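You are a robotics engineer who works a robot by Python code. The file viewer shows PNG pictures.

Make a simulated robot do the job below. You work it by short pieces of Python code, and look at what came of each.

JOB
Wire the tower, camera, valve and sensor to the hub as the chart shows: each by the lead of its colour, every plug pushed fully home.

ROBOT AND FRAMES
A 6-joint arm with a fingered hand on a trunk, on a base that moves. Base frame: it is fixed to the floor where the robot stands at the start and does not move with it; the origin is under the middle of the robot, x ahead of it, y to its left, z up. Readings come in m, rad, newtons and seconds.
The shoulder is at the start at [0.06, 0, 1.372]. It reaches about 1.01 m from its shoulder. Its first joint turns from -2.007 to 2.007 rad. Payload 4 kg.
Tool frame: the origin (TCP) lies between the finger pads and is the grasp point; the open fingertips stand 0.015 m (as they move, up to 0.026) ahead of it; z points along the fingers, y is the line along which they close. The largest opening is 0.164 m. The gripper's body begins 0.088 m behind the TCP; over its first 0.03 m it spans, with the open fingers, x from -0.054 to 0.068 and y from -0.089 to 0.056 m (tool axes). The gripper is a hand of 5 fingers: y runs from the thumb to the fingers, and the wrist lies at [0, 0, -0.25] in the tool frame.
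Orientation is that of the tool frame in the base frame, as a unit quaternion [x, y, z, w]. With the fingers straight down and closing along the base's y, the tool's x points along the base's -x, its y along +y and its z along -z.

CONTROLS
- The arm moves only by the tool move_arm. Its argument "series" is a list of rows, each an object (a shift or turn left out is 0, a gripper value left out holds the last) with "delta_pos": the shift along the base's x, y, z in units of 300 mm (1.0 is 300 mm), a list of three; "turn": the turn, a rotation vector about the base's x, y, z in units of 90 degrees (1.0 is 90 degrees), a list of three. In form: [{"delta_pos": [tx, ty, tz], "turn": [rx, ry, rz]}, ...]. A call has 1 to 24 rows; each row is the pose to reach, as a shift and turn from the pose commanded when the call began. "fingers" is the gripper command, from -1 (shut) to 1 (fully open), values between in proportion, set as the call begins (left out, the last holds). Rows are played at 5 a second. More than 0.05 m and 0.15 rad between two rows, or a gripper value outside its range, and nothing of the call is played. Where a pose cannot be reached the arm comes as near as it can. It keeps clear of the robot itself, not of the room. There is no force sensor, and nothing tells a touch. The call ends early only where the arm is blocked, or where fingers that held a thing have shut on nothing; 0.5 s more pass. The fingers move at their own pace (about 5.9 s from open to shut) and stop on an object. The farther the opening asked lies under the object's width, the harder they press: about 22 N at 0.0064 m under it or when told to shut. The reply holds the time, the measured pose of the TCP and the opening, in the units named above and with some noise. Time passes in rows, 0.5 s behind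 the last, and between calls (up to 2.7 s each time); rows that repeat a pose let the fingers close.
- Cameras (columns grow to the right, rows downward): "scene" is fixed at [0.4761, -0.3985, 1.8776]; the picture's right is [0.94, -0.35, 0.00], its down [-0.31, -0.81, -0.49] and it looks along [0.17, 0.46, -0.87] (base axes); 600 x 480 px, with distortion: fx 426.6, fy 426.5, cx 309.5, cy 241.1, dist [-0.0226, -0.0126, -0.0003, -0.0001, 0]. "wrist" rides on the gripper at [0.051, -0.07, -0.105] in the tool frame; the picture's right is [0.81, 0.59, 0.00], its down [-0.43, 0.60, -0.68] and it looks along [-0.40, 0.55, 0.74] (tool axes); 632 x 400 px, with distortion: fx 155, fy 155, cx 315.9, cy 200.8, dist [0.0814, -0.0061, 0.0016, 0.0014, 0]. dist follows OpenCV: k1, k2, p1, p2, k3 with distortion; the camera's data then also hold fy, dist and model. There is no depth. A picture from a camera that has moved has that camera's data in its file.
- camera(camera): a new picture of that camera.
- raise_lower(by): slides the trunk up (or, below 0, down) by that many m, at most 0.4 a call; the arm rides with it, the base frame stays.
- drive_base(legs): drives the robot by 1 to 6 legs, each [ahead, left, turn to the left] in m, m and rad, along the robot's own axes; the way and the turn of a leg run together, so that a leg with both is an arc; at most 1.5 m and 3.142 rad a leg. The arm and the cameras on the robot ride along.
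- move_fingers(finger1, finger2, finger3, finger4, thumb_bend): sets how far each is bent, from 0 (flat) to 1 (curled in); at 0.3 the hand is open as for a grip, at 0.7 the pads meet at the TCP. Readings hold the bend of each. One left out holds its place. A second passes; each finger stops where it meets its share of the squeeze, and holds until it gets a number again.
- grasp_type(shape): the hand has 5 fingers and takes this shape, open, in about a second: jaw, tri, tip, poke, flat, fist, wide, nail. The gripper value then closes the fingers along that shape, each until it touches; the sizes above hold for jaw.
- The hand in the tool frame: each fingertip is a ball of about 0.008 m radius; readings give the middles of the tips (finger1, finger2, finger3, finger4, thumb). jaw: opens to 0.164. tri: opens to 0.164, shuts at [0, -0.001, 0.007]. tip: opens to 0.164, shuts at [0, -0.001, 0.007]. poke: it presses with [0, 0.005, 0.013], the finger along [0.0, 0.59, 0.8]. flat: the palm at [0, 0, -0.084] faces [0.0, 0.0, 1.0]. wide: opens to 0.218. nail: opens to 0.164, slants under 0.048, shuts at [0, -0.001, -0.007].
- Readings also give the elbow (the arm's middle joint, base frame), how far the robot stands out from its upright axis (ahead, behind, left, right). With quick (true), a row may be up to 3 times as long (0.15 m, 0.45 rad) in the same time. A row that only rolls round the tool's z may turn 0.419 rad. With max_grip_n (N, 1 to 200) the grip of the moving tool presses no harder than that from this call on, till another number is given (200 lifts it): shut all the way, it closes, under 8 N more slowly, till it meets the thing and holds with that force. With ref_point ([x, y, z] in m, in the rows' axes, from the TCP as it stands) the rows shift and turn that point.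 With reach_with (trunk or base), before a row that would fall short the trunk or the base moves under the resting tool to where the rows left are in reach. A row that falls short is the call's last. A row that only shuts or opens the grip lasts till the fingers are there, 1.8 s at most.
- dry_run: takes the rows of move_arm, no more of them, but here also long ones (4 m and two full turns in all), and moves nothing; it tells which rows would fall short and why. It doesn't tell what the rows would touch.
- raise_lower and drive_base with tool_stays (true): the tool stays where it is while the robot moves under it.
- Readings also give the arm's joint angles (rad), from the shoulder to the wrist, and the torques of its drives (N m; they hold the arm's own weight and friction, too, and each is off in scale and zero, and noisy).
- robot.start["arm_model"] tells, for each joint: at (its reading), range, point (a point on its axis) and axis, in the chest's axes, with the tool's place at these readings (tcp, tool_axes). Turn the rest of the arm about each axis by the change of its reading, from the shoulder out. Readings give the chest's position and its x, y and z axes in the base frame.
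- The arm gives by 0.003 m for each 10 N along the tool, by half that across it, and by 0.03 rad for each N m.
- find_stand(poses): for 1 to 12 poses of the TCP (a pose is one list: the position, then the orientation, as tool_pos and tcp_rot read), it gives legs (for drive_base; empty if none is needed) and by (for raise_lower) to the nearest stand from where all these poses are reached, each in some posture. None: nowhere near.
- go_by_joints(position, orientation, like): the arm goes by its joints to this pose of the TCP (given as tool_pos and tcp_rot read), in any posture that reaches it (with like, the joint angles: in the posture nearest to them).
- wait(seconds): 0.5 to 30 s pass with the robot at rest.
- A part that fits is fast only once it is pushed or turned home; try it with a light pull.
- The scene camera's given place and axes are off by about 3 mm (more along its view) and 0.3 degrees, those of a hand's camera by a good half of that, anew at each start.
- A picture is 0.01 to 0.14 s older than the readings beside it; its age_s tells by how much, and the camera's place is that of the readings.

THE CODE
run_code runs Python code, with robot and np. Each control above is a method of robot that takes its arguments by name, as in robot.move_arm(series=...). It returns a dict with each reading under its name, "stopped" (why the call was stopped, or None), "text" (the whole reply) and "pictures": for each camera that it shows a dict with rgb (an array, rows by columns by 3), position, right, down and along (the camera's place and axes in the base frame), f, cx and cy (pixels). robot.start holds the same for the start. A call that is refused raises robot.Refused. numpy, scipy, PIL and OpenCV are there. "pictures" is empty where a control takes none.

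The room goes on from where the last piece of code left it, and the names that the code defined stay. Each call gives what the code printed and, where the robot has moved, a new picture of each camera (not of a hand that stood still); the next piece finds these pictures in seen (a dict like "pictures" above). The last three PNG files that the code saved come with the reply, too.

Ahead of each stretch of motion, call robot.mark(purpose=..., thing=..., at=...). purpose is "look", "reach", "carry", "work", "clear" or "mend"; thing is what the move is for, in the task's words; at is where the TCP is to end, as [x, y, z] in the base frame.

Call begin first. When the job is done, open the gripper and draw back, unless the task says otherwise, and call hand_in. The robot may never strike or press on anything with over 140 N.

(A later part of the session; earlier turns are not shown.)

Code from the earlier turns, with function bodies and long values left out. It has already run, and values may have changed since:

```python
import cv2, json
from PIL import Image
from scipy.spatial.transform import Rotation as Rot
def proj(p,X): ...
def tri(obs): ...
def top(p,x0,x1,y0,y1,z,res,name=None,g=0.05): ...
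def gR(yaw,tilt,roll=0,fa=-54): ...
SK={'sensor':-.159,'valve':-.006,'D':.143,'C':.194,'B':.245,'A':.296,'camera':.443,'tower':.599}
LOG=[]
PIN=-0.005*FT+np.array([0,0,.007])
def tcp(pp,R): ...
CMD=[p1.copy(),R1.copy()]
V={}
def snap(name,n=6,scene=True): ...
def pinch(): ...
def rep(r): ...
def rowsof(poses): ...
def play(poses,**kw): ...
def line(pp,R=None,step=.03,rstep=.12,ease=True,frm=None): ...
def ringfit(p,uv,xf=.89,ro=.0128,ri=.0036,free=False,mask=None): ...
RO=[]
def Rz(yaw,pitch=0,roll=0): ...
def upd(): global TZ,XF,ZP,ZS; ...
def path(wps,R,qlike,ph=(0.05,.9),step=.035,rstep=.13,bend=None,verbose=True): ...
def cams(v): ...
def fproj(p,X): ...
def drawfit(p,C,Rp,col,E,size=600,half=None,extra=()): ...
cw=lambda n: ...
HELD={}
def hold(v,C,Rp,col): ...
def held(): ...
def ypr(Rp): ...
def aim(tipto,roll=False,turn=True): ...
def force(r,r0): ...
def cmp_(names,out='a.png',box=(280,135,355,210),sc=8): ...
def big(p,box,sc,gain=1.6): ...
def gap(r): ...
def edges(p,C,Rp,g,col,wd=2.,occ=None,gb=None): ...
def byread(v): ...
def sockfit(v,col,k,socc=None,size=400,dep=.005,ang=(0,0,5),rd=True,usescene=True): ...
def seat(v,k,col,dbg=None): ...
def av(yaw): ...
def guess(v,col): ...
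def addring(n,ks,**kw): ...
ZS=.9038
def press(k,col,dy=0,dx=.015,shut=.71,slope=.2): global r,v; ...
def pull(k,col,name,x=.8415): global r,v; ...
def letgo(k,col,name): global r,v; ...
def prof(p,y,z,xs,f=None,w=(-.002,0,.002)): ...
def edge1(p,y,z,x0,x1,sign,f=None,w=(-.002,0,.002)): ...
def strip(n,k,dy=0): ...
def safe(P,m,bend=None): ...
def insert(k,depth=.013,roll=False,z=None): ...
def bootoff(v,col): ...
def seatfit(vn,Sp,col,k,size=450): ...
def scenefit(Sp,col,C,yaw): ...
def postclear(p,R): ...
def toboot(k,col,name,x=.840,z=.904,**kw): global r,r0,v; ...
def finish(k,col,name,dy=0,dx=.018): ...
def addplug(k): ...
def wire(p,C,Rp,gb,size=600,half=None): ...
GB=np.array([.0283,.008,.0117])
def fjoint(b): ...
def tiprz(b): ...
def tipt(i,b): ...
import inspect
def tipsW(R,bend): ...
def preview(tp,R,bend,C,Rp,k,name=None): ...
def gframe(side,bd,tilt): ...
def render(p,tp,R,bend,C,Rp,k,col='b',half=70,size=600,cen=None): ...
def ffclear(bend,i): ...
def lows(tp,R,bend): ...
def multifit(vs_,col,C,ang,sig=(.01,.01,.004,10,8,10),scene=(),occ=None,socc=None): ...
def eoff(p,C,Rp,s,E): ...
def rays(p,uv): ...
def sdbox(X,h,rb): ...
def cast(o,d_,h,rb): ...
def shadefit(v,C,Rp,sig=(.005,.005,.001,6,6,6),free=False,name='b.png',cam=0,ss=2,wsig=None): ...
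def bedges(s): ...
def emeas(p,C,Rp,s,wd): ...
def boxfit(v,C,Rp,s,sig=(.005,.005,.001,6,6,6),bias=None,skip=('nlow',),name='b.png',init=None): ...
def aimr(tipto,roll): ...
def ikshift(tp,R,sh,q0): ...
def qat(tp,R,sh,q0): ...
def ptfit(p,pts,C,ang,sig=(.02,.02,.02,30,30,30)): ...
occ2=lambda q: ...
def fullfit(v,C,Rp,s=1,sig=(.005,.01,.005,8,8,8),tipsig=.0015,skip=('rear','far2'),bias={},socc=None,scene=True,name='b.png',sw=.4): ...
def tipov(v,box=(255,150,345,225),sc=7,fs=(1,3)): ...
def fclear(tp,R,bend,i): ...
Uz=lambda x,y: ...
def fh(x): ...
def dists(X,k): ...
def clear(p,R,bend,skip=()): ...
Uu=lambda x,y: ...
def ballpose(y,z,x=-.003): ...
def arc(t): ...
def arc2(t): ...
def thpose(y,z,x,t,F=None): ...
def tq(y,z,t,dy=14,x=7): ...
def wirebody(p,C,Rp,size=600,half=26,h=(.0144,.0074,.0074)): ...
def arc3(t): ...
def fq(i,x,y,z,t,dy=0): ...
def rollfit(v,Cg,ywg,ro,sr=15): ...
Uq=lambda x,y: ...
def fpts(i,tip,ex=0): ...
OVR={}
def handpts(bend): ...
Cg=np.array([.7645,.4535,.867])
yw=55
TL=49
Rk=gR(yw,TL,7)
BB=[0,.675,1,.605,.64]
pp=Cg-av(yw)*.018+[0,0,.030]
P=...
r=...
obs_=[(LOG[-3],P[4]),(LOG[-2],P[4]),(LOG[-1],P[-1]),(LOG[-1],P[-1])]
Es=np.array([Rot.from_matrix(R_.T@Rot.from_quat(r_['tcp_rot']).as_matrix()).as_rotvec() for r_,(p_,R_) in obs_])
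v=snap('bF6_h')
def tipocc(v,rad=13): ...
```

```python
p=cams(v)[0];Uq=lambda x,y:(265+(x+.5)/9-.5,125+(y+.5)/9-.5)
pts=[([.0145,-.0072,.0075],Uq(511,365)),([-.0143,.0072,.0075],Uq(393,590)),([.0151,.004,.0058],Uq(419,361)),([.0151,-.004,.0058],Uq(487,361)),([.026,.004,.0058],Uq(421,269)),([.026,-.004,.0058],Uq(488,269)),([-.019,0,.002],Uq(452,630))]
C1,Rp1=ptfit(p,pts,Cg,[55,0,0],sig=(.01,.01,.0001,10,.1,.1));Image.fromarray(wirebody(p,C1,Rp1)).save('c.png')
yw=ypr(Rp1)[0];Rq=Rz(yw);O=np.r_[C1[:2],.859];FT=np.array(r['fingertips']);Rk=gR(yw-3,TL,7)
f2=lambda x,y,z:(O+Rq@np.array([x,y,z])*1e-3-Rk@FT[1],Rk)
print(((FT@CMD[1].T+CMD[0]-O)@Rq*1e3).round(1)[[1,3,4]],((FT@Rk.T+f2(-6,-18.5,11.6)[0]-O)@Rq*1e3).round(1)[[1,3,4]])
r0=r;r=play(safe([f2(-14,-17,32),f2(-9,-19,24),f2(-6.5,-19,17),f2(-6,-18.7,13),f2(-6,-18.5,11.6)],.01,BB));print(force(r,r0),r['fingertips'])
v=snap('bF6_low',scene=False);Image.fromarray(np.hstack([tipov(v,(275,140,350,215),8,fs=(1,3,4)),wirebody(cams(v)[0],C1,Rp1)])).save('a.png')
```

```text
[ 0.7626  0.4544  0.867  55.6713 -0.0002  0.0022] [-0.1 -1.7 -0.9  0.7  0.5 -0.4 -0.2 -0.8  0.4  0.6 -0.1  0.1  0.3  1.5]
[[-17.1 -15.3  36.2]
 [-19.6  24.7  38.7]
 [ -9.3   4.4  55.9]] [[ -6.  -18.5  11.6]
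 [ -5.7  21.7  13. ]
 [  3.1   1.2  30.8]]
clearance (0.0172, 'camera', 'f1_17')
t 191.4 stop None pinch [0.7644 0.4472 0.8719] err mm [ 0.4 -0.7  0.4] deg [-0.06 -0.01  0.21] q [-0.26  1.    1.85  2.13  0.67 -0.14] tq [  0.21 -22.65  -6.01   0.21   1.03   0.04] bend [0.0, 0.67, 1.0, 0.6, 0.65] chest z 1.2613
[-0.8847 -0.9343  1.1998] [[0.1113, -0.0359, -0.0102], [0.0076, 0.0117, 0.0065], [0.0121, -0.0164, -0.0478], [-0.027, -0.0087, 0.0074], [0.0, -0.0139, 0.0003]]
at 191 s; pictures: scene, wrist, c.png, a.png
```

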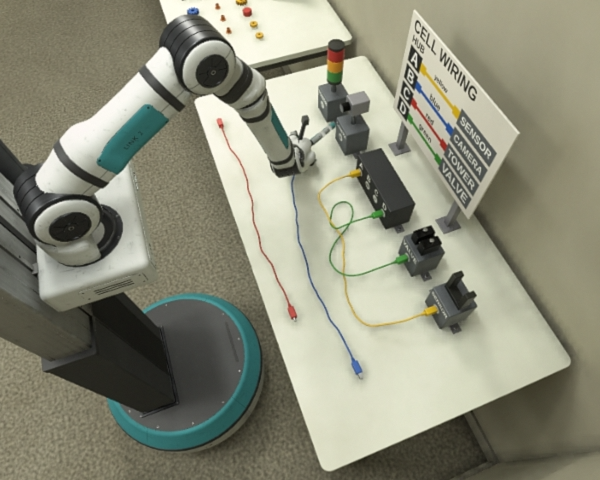

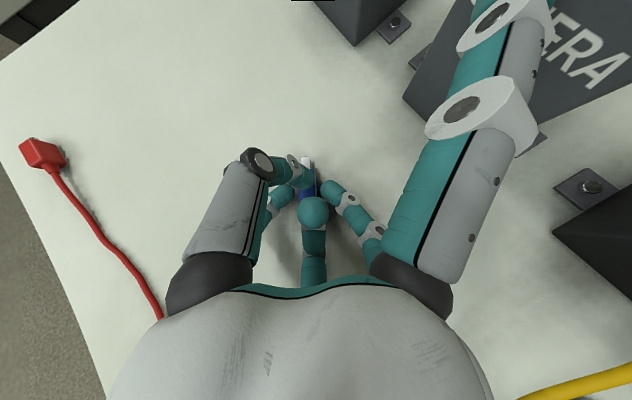

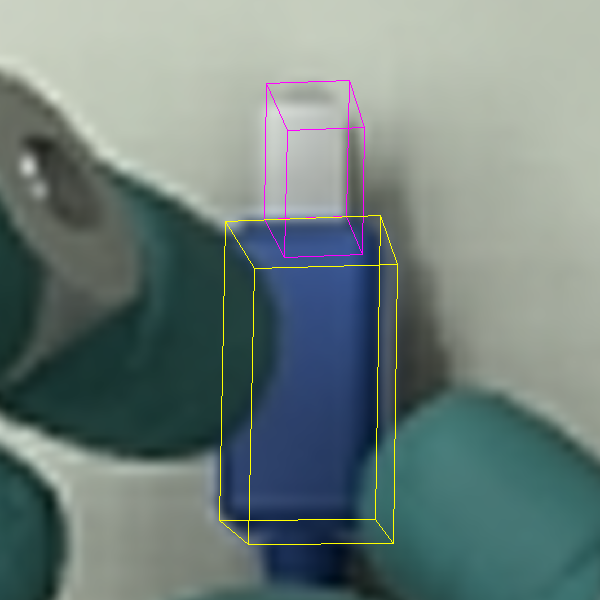

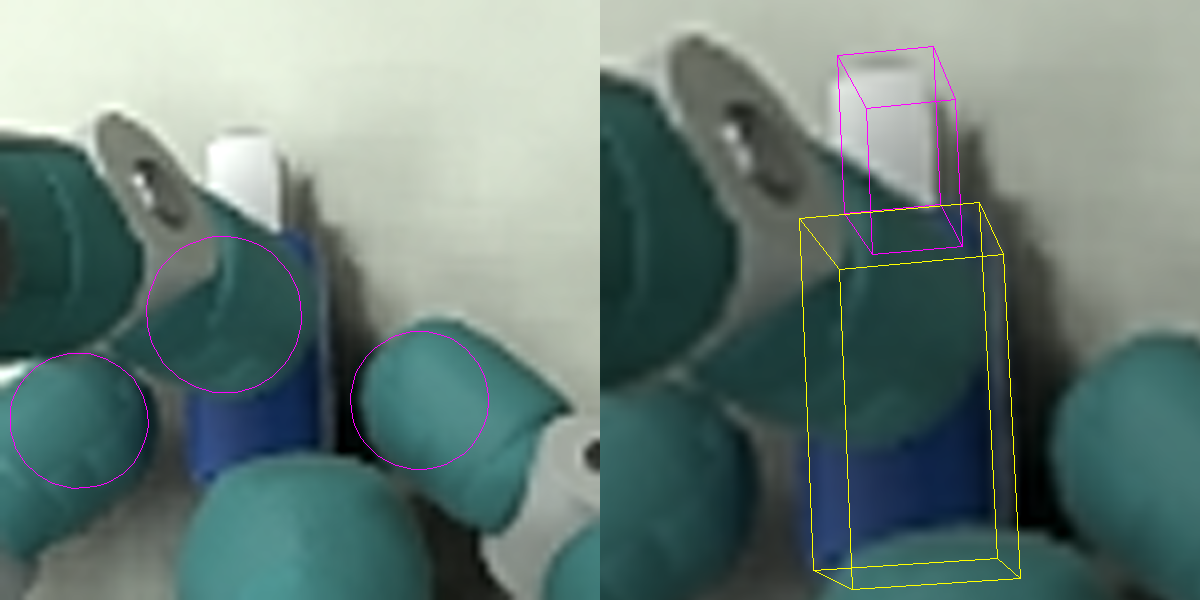

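```python
r=robot.move_fingers(finger2=.725,finger4=.72);rep(r);print(gap(r),r['fingertips'][4],force(r,r0))
v=snap('bF6_grip',scene=False);Image.fromarray(np.hstack([big(V['bF6_low'],(280,145,340,205),10,1.3),big(v,(280,145,340,205),10,1.3)])).save('a.png')
```

```text
t 192.6 stop None pinch [0.7644 0.4472 0.8719] err mm [ 1.  -1.1  0.7] deg [ 0.04 -0.12  0.19] q [-0.26  1.    1.85  2.13  0.67 -0.14] tq [ -0.14 -21.76  -5.85   0.2    0.97  -0.02] bend [0.0, 0.72, 1.0, 0.6, 0.65] chest z 1.2613
(0.0296, array([0.0029, 0.0015, 0.0036]), array([-0.0236, -0.008 ,  0.0126])) [0.0, -0.0139, 0.0003] [-0.4754  0.0035 -0.2158]
at 193 s; pictures: scene, wrist, a.png
```

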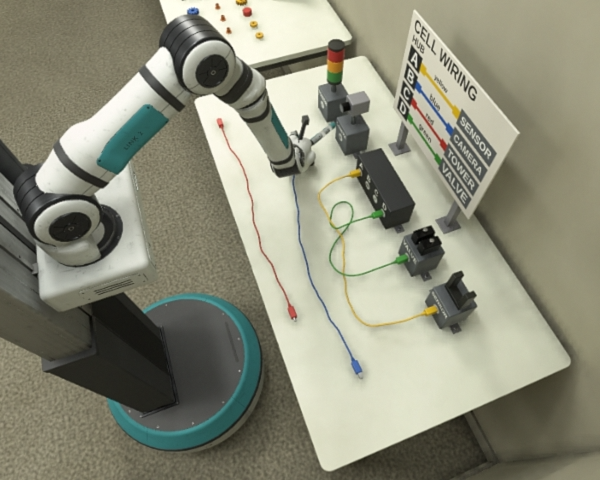

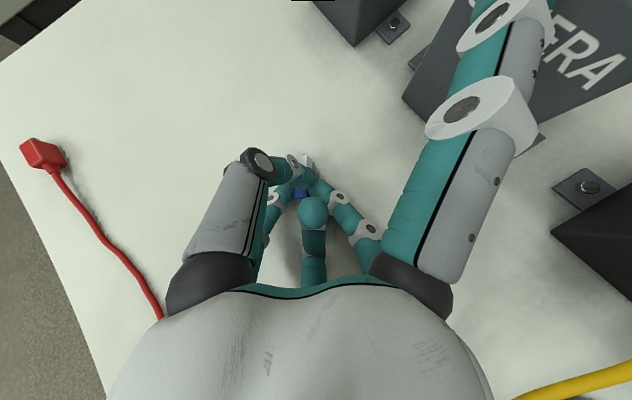

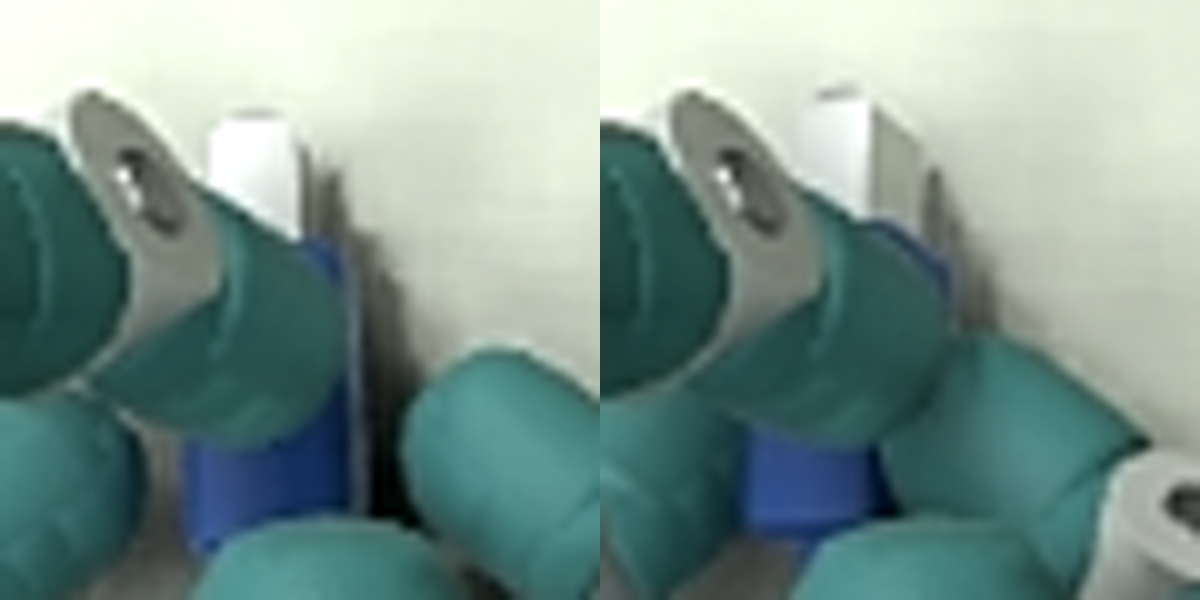

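```python
p=cams(v)[0];Uq=lambda x,y:(280+(x-600+.5)/10-.5,145+(y+.5)/10-.5)
pts=[([-.0143,.0072,.0075],Uq(750,524)),([-.0143,-.0072,.0075],Uq(878,517)),([.0151,-.004,.0058],Uq(865,219)),([.0255,-.004,.0058],Uq(872,100)),([.0255,.004,.0058],Uq(803,104)),([.0255,-.004,-.0058],Uq(920,143)),([.0143,-.0072,-.0072],Uq(948,270))]
C3,Rp3=ptfit(p,pts,C1+[0,.003,.0015],[54,0,-15],sig=(.01,.01,.0005,10,3,10));hold(v,C3,Rp3,'b')
T=np.array(r['fingertips'])@CMD[1].T+CMD[0];print('tips in plug frame',((T[[1,3,4]]-C3)@Rp3*1e3).round(1))
robot.mark(purpose='carry',thing='blue plug to the camera',at=[.85,.425,.905])
r=play(safe(line(pinch()+[-.003,.018,.03],step=.012),.008,BB));print(gap(r))
v=snap('bF6_up');Image.fromarray(np.hstack([big(V['bF6_grip'],(280,145,340,205),10,1.3),big(v,(280,145,340,205),10,1.3)])).save('a.png')
C,Rp,_=held();Image.fromarray(wirebody(cams(v)[0],C,Rp)).save('b.png')
```

```text
[  0.7616   0.4577   0.8684  51.0156  -0.482  -13.1177] [-1.7  0.1  0.9  0.7  0.9 -1.4  0.4  0.4 -1.   1.2  0.1  0.8  0.6 -1.9]
tips in plug frame [[ -5.4 -14.5   6.2]
 [ -4.5  15.    4.4]
 [ -1.2  -7.2  19.9]]
clearance (0.0177, 'camera', 'f1_17')
t 193.9 stop None pinch [0.7614 0.4652 0.9019] err mm [-0.5 -2.1 -0.1] deg [-0.06 -0.01  0.21] q [-0.3   0.92  1.88  2.14  0.64 -0.09] tq [ -0.15 -23.11  -6.25   0.2    1.17   0.01] bend [0.0, 0.74, 1.0, 0.59, 0.65] chest z 1.2613
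(0.0298, array([0.0016, 0.0004, 0.0024]), array([-0.0254, -0.007 ,  0.0127]))
at 194 s; pictures: scene, wrist, a.png, b.png
```

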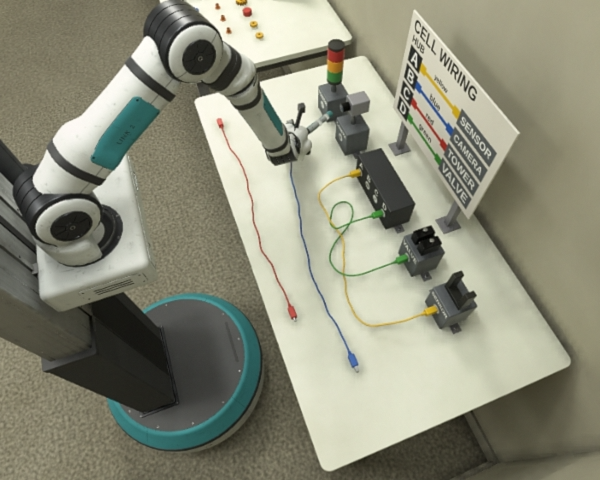

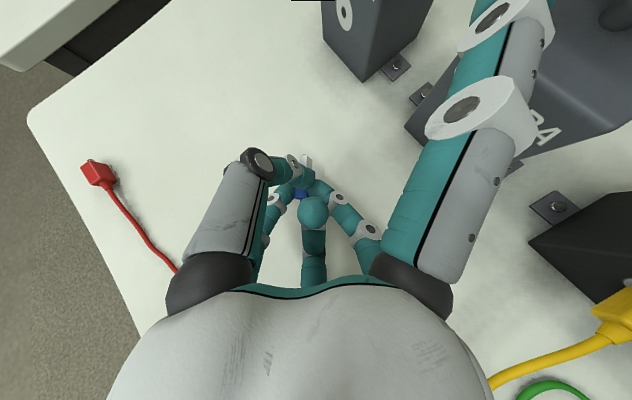

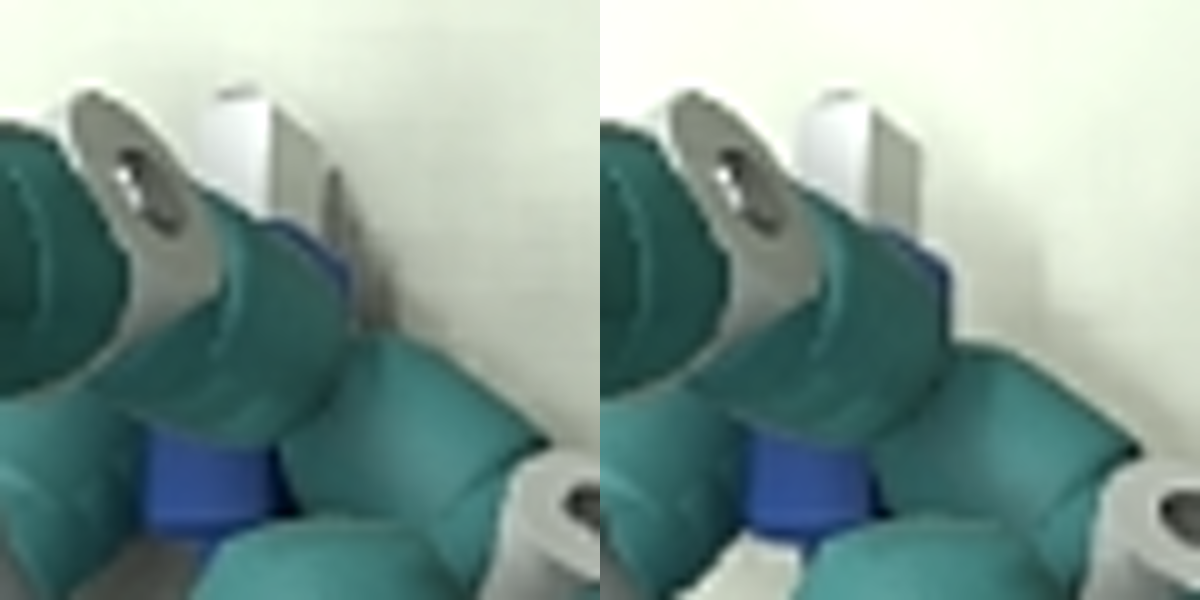

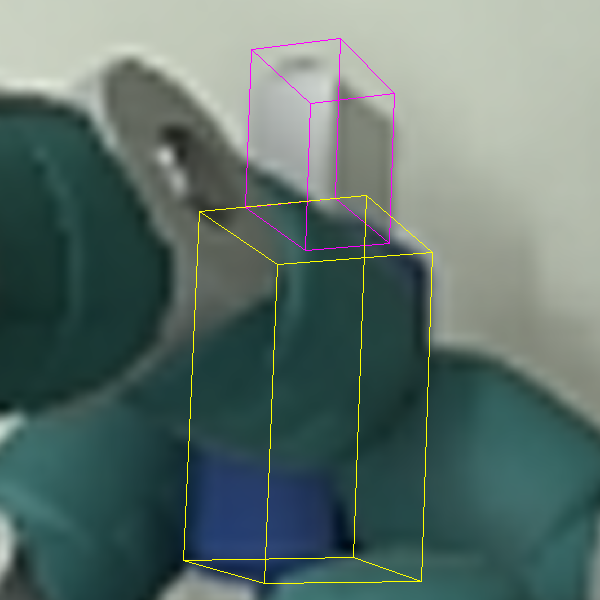

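```python
FT=np.array(r['fingertips']);OVR.clear();OVR[4]=fpts(4,FT[4],.001);OVR[3]=fpts(3,FT[3]);BB=[0,.735,1,.6,.64]
def aimr(tipto,roll,pitch=0,yaw=0):
    R=Rz(yaw,pitch,roll)@HELD['R'].T;tp=np.array(tipto)-R@(HELD['C']+HELD['R'][:,0]*HELD['L']);return tp+R@PIN,R
for x_ in(-.02,0,.009):
    pp,R=aimr([XF+x_,SK['camera'],ZS],-89,-4);print(x_,pp,clear(tcp(pp,R),R,BB)[:4],qat(tcp(pp,R),R,[0,0,0],[-.75,1.4,0,1.1,1.6,-1.3,.5]))
pp,R=aimr([XF-.02,SK['camera'],ZS],-89,-4)
P=path([[.752,.515,.918],[.755,.475,.925],[.785,.43,.918],pp],R,[-.75,1.4,0,1.1,1.6,-1.3,.5],ph=(.15,.8),bend=BB,step=.022)
safe(P,.008,BB);print([(np.round(p_+R_@HELD['C'],3).tolist(),ypr(R_@HELD['R']).round(0).tolist()) for p_,R_ in P[::2]])
```

```text
-0.02 [0.8299 0.4298 0.9155] [(0.0191, 'table', 'f4_11'), (0.031, 'camhead', 'f1_17'), (0.0388, 'lens', 'f1_17'), (0.0394, 'camera', 'f5_17')] [-0.78, 1.32, 1.22, 1.66, -1.25, 0.54]
0 [0.8499 0.4298 0.9155] [(0.0191, 'table', 'f4_11'), (0.0194, 'camera', 'f5_17'), (0.0293, 'camhead', 'f1_17'), (0.0388, 'lens', 'f1_17')] [-0.76, 1.36, 1.15, 1.66, -1.24, 0.49]
0.009 [0.8589 0.4298 0.9155] [(0.0104, 'camera', 'f5_17'), (0.0191, 'table', 'f4_11'), (0.0293, 'camhead', 'f1_17'), (0.0356, 'tower', 'f5_5')] [-0.75, 1.37, 1.11, 1.66, -1.24, 0.47]
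[0.759 0.478 0.905] yaw 53 pitch 4 [-0.32  0.93  1.87  2.14  0.64 -0.1 ] (0.0397, 'camera', 'f1_17') 0.0345
[0.756 0.494 0.908] yaw 55 pitch 5 [-0.35  0.92  1.86  2.14  0.64 -0.1 ] (0.0498, 'camera', 'f1_17') 0.0383
[0.753 0.51  0.914] yaw 56 pitch 3 [-0.39  0.9   1.85  2.13  0.58 -0.07] (0.0575, 'tower', 'f1_17') 0.0429
[0.752 0.515 0.917] yaw 56 pitch -3 [-0.44  0.86  1.84  2.09  0.42 -0.02] (0.0519, 'lamp', 'f1_17') 0.0444
[0.752 0.513 0.92 ] yaw 54 pitch -9 [-0.49  0.83  1.83  2.04  0.25  0.03] (0.0494, 'lamp', 'f1_17') 0.0448
[0.753 0.504 0.922] yaw 52 pitch -14 [-0.53  0.81  1.82  2.    0.1   0.09] (0.05, 'lamp', 'f1_17') 0.0448
[0.753 0.494 0.923] yaw 48 pitch -18 [-0.58  0.8   1.81  1.97 -0.06  0.14] (0.0521, 'lamp', 'f1_17') 0.0444
[0.754 0.484 0.925] yaw 43 pitch -22 [-0.62  0.8   1.8   1.93 -0.21  0.19] (0.0551, 'lamp', 'f1_17') 0.0433
[0.755 0.475 0.925] yaw 38 pitch -24 [-0.66  0.82  1.77  1.89 -0.36  0.24] (0.0578, 'lamp', 'f1_17') 0.0415
[0.757 0.467 0.925] yaw 33 pitch -25 [-0.71  0.86  1.74  1.85 -0.5   0.29] (0.0602, 'lamp', 'f1_17') 0.0391
[0.76  0.458 0.924] yaw 27 pitch -25 [-0.74  0.9   1.7   1.82 -0.64  0.34] (0.0619, 'tower', 'f1_17') 0.0362
[0.765 0.449 0.922] yaw 21 pitch -23 [-0.77  0.96  1.66  1.78 -0.78  0.38] (0.0631, 'tower', 'f1_17') 0.0332
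[0.77  0.44  0.921] yaw 16 pitch -21 [-0.79  1.03  1.6   1.75 -0.92  0.43] (0.0598, 'lens', 'f1_17') 0.0303
[0.777 0.433 0.919] yaw 12 pitch -17 [-0.81  1.11  1.53  1.71 -1.05  0.47] (0.0557, 'lens', 'f1_17') 0.0276
[0.785 0.43  0.918] yaw 9 pitch -12 [-0.82  1.19  1.45  1.68 -1.17  0.51] (0.054, 'lens', 'f1_17') 0.0243
[0.798 0.43  0.917] yaw 7 pitch -7 [-0.82  1.27  1.35  1.66 -1.25  0.54] (0.0498, 'lens', 'f1_17') 0.0207
[0.816 0.43  0.916] yaw 5 pitch -5 [-0.79  1.3   1.28  1.66 -1.25  0.54] (0.0388, 'camhead', 'f1_17') 0.0196
[0.83  0.43  0.916] yaw 5 pitch -4 [-0.78  1.32  1.22  1.66 -1.25  0.54] (0.031, 'camhead', 'f1_17') 0.0191
18 rows; end [-0.78  1.32  1.22  1.66 -1.25  0.54] min clear (0.031, 'camhead', 'f1_17') (0.0191, 'table', 'f4_11')
clearance (0.031, 'camhead', 'f1_17')
[([0.756, 0.489, 0.901], [52.0, -0.0, -13.0]), ([0.75, 0.52, 0.91], [55.0, -1.0, -15.0]), ([0.749, 0.522, 0.913], [52.0, -13.0, -24.0]), ([0.751, 0.501, 0.915], [45.0, -22.0, -36.0]), ([0.754, 0.48, 0.915], [34.0, -27.0, -50.0]), ([0.761, 0.461, 0.913], [22.0, -27.0, -66.0]), ([0.773, 0.441, 0.91], [12.0, -21.0, -80.0]), ([0.789, 0.429, 0.908], [4.0, -11.0, -90.0]), ([0.822, 0.429, 0.906], [1.0, -5.0, -90.0])]
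at 194 s; pictures: none, as the robot has not moved
```

```python
print(robot.dry_run(series=rowsof(P))['text'][:60])
r=play(P);print(gap(r),r['fingertips'][4])
v=snap('cam_pre2',n=10)
Image.fromarray(np.hstack([big(V['bF6_up'],(275,110,345,210),8,1.3),big(v,(275,110,345,210),8,1.3)])).save('a.png')
C,Rp,tip=held();p,S=cams(v);Image.fromarray(np.hstack([wirebody(p,C,Rp),drawfit(S,C,Rp,'b',[],half=20,extra=[[XF,SK['camera'],ZS]])])).save('b.png')
```

```text
every row is in reach
fingertips at the last pose, as now be
t 198.0 stop None pinch [0.8299 0.4298 0.9155] err mm [-1.  -1.7  0.6] deg [ 0.05  0.37 -0.2 ] q [-0.78  1.31  1.24  1.66 -1.24  0.54] tq [  0.02 -26.57  -8.2   -0.76  -0.95   0.06] bend [0.0, 0.74, 1.0, 0.59, 0.65] chest z 1.2621
(0.029, array([0.0004, 0.0008, 0.0021]), array([-0.0254, -0.007 ,  0.0127])) [0.0, -0.0139, 0.0003]
at 198 s; pictures: scene, wrist, a.png, b.png
```

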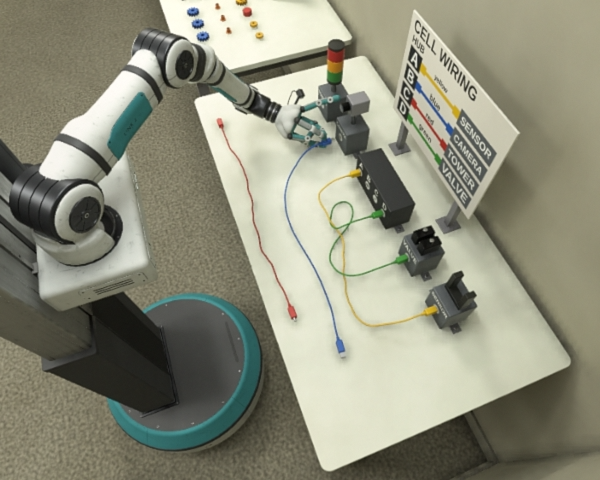

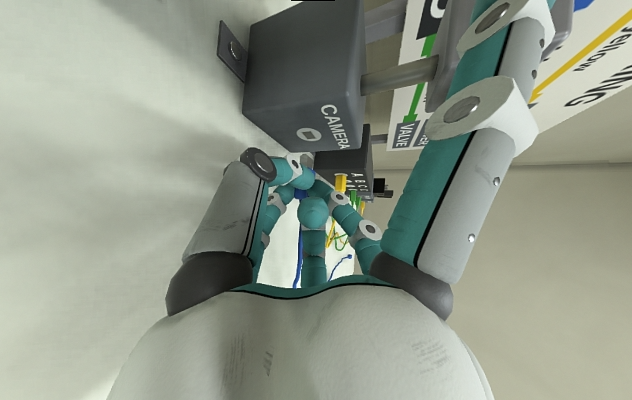

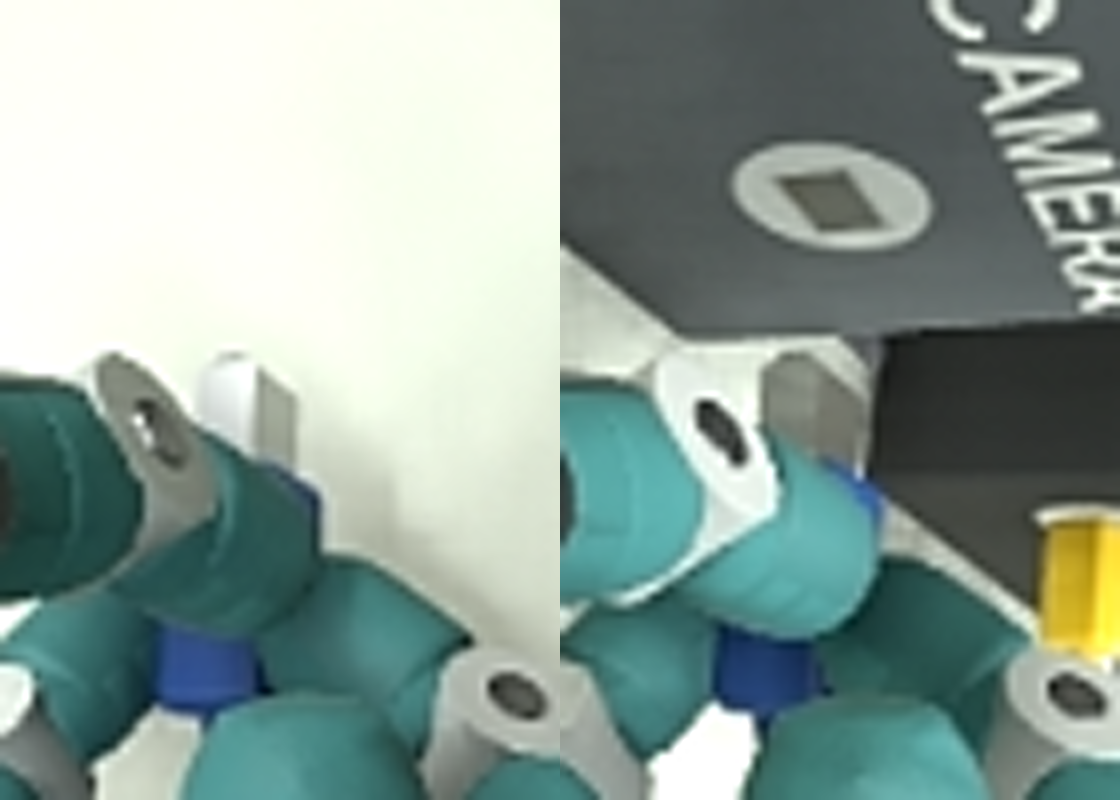

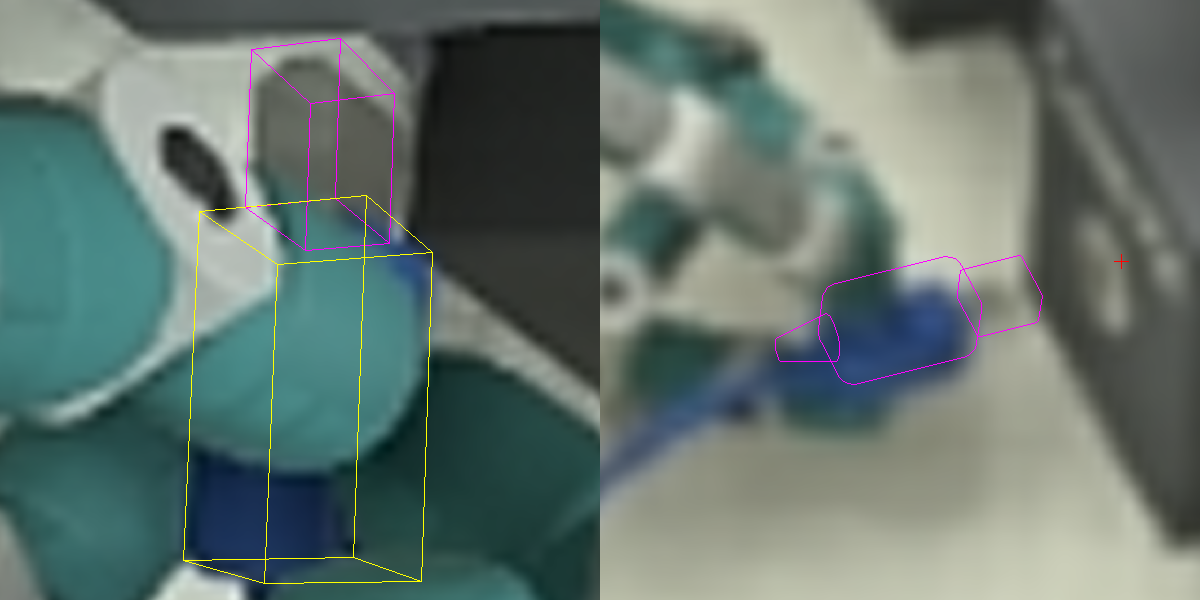

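```python
u,x,e=ringfit(p,proj(p,[XF,SK['camera'],ZS])[0],xf=XF,ro=.0123,ri=.0063);print('wrist ring',x,e,p['position'],tip);RO.append(('cam_pre2','camera',u))
us,xs,e=ringfit(S,proj(S,[XF,SK['camera'],ZS])[0]+[-.8,1.2],xf=XF,ro=.0123,ri=.0063);du=us-proj(S,[XF,SK['camera'],ZS])[0];print('scene ring',xs,du)
S2=dict(S);S2['cx']+=du[0];S2['cy']+=du[1]
def rect(p,im,box,sc,O_):
    U=(fproj(p,O_+np.array([[0,1,1],[0,1,-1],[0,-1,-1],[0,-1,1]])*[0,.00665,.00475])-box[:2]+.5)*sc-.5;cv2.polylines(im,[np.round(U).astype(np.int32)],True,(255,0,255),1);return im
bx=(288,115,328,155);Image.fromarray(np.hstack([rect(p,big(v,bx,15,1.1).copy(),bx,15,np.array([XF,x[0],x[1]])),drawfit(S2,C,Rp,'b',[],half=16,extra=[[XF,SK['camera'],ZS]])])).save('b.png')
pb=cams(V['cam_pre'])[0]; ub=[u_ for n_,k_,u_ in RO if n_=='cam_pre'][0]; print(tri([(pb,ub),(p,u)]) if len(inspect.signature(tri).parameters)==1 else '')
```

```text
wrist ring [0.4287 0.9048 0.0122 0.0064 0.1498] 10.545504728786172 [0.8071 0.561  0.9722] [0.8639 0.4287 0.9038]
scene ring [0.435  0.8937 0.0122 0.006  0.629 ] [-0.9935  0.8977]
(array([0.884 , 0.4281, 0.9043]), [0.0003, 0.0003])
at 198 s; pictures: b.png
```

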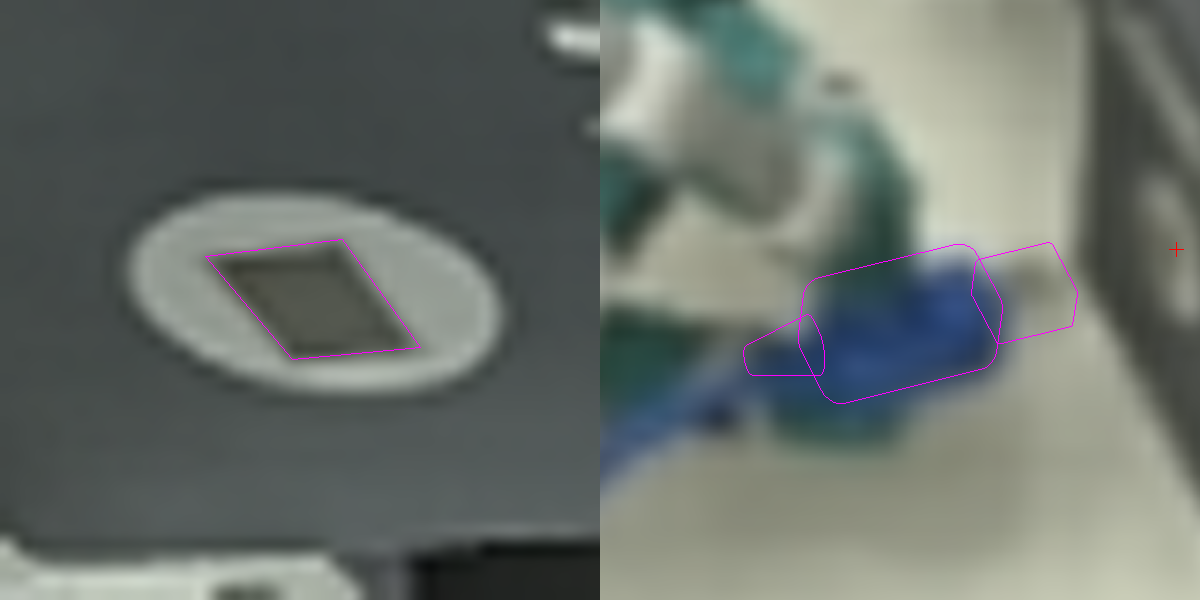

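```python
pp,R=aimr([XF-.003,.4300,.9050],-89.5,-2.5)
r=play(safe(line(pp,R,step=.007),.004,BB));r0=r;print(gap(r))
v=snap('cam_near',n=12);C,Rp,tip=held();p,S=cams(v)
def scenering(S,k,g=(0,0)):
    us,xs,e=ringfit(S,proj(S,[XF,SK[k],ZS])[0]+g,xf=XF,ro=.0123,ri=.0063);du=us-proj(S,[XF,SK[k],ZS])[0];print('scene ring',xs,du);S2=dict(S);S2['cx']+=du[0];S2['cy']+=du[1];return S2
print(np.array(v['S']['position'])-V['cam_pre2']['S']['position'],cv2.phaseCorrelate(v['S']['rgb'][20:200,400:520].mean(2).astype(np.float64),V['cam_pre2']['S']['rgb'][20:200,400:520].mean(2).astype(np.float64)))
S3=dict(S2);S3['rgb']=S['rgb']
Image.fromarray(np.hstack([wirebody(p,C,Rp,half=34),drawfit(S3,C,Rp,'b',[],half=14,extra=[[XF,SK['camera'],ZS]])])).save('b.png')
Image.fromarray(np.hstack([big(v,(288,133,328,173),15,1.2),big(v['S'],(318,125,348,155),20,1.3)])).save('a.png')
```

```text
clearance (0.0227, 'camera', 'f5_17')
t 199.4 stop None pinch [0.8466 0.4312 0.9158] err mm [-0.7 -0.9  0.1] deg [ 0.04  0.41 -0.01] q [-0.76  1.35  1.16  1.64 -1.26  0.52] tq [ -0.01 -27.61  -7.58  -0.65  -1.09   0.07] bend [0.0, 0.74, 1.0, 0.59, 0.65] chest z 1.2621
(0.029, array([0.0004, 0.0008, 0.0021]), array([-0.0254, -0.007 ,  0.0127]))
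[-0. -0.  0.] ((0.00298764812559682, -0.003976470881099203), 0.9980964201005719)
at 199 s; pictures: scene, wrist, b.png, a.png
```

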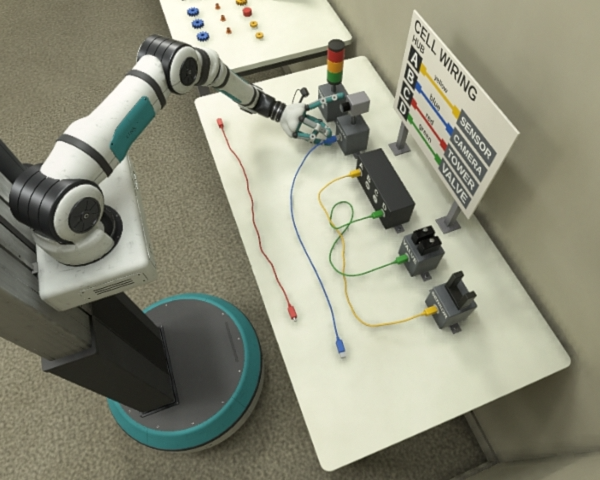

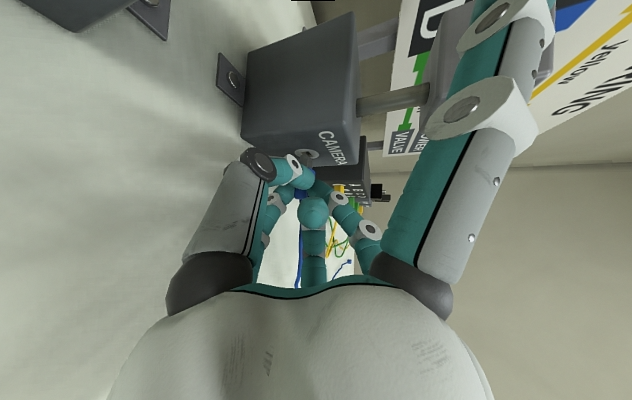

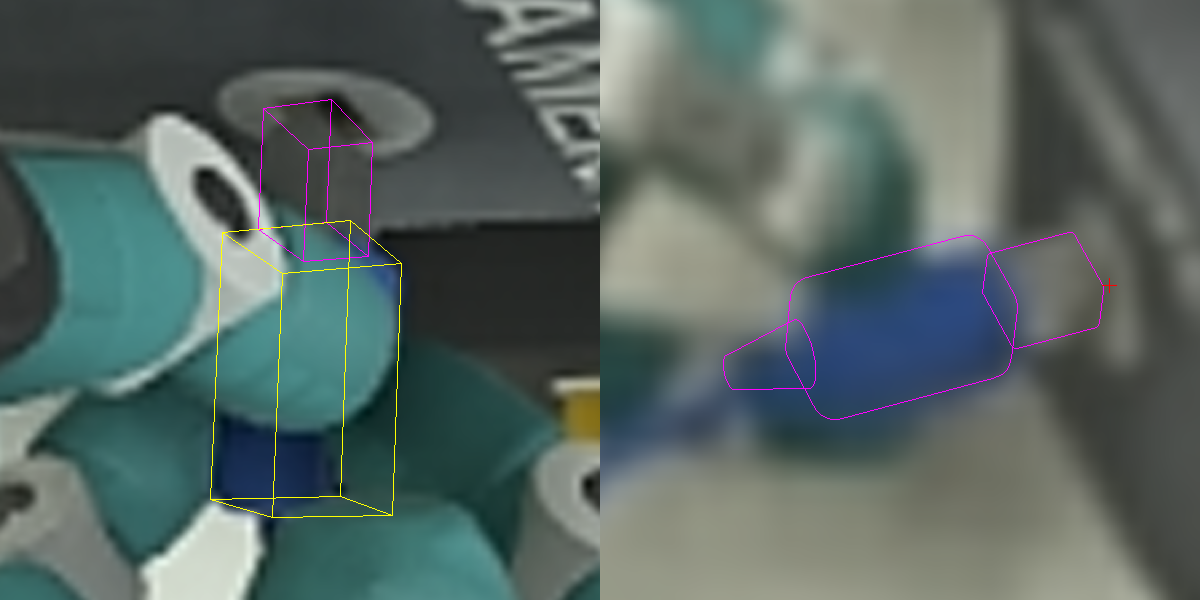

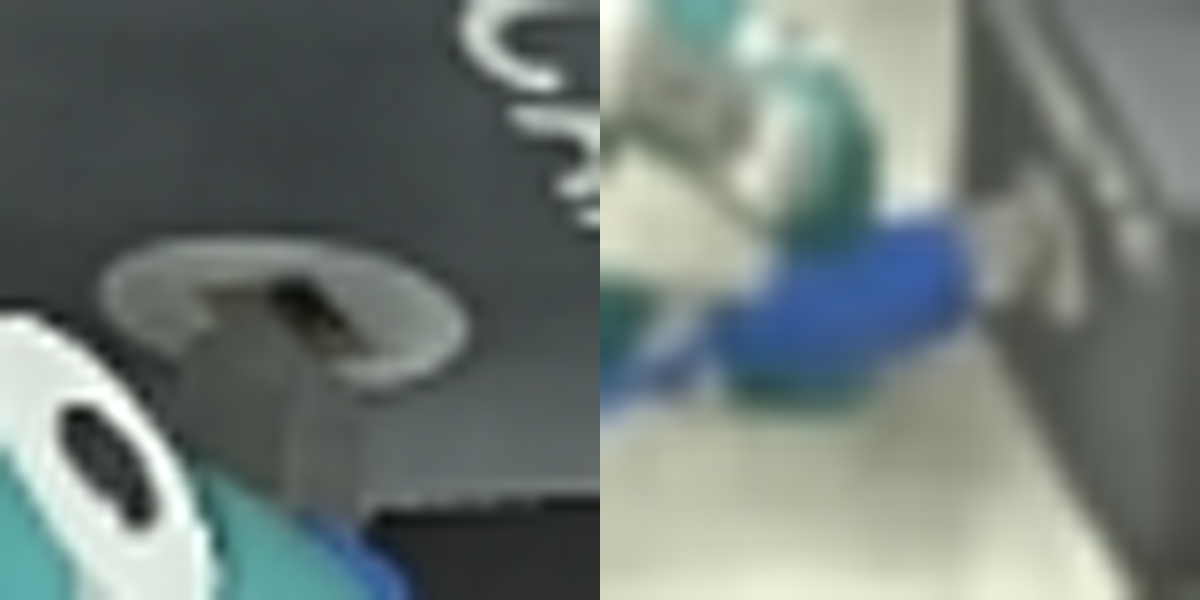

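```python
robot.mark(purpose='work',thing='push the blue plug into the camera',at=(CMD[0]+[.014,0,0]).tolist())
p0=CMD[0].copy();P=[(p0+[d_,.15*max(0,d_-.009),min(.0003,d_*.15)],R) for d_ in np.arange(1,8)*.002]
r=play(safe(P,.003,BB));print(gap(r),force(r,r0))
v=snap('cam_in',n=10);C,Rp,tip=held();p,S=cams(v);S3=dict(S2);S3['rgb']=S['rgb']
Image.fromarray(np.hstack([wirebody(p,C,Rp,half=34),drawfit(S3,C,Rp,'b',[],half=14,extra=[[XF,SK['camera'],ZS]])])).save('b.png')
Image.fromarray(np.hstack([big(v,(288,143,328,183),15,1.4),big(v['S'],(318,125,348,155),20,1.3)])).save('a.png')
```

```text
clearance (0.0087, 'camera', 'f5_17')
t 201.2 stop None pinch [0.8606 0.432  0.9161] err mm [-1.5  0.1  2.5] deg [0.06 0.62 0.21] q [-0.75  1.38  1.11  1.64 -1.25  0.48] tq [  1.26 -27.69  -9.35  -1.31  -0.83   0.06] bend [0.0, 0.74, 1.0, 0.58, 0.65] chest z 1.2617
(0.0282, array([-0.0012,  0.0011,  0.0014]), array([-0.0257, -0.0065,  0.0132])) [ 4.6794 -0.0402 -0.209 ]
at 202 s; pictures: scene, wrist, b.png, a.png
```

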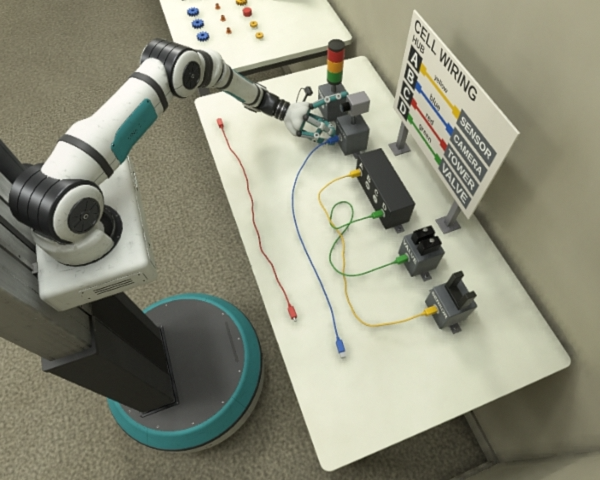

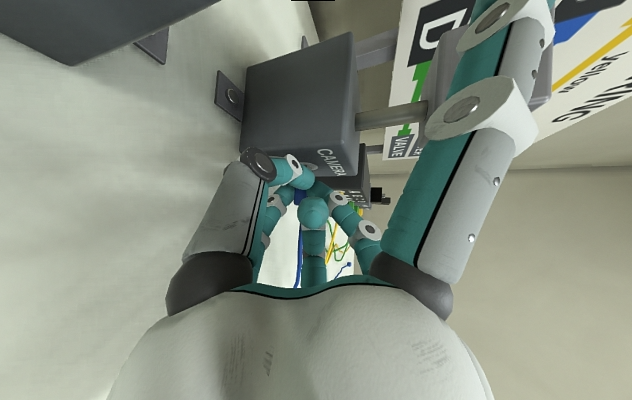

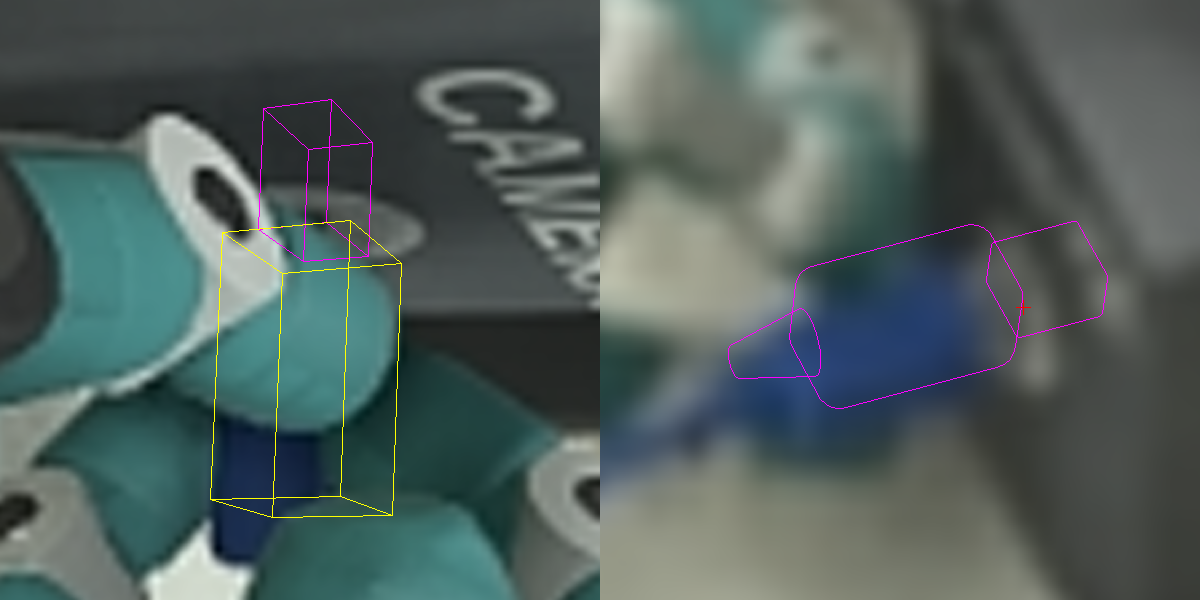

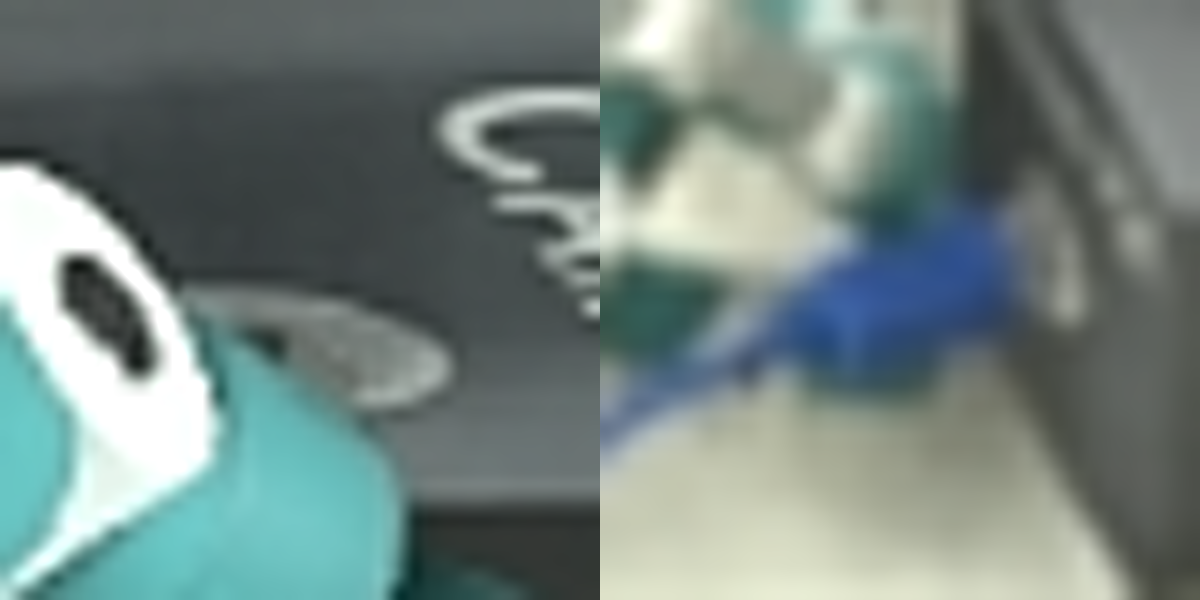

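```python
Image.fromarray(np.hstack([big(V['cam_near'],(285,145,330,205),14,2.2),big(v,(285,145,330,205),14,2.2)])).save('a.png')
ims=[]
for n in('cam_pre2','cam_near','cam_in'):
    S3=dict(S2);S3['rgb']=np.clip(V[n]['S']['rgb']*1.4,0,255);ims.append(top(S3,.76,.90,.385,.465,ZS,.0002,g=.02))
Image.fromarray(np.hstack(ims)).save('b.png')
```

```text
at 202 s; pictures: a.png, b.png
```

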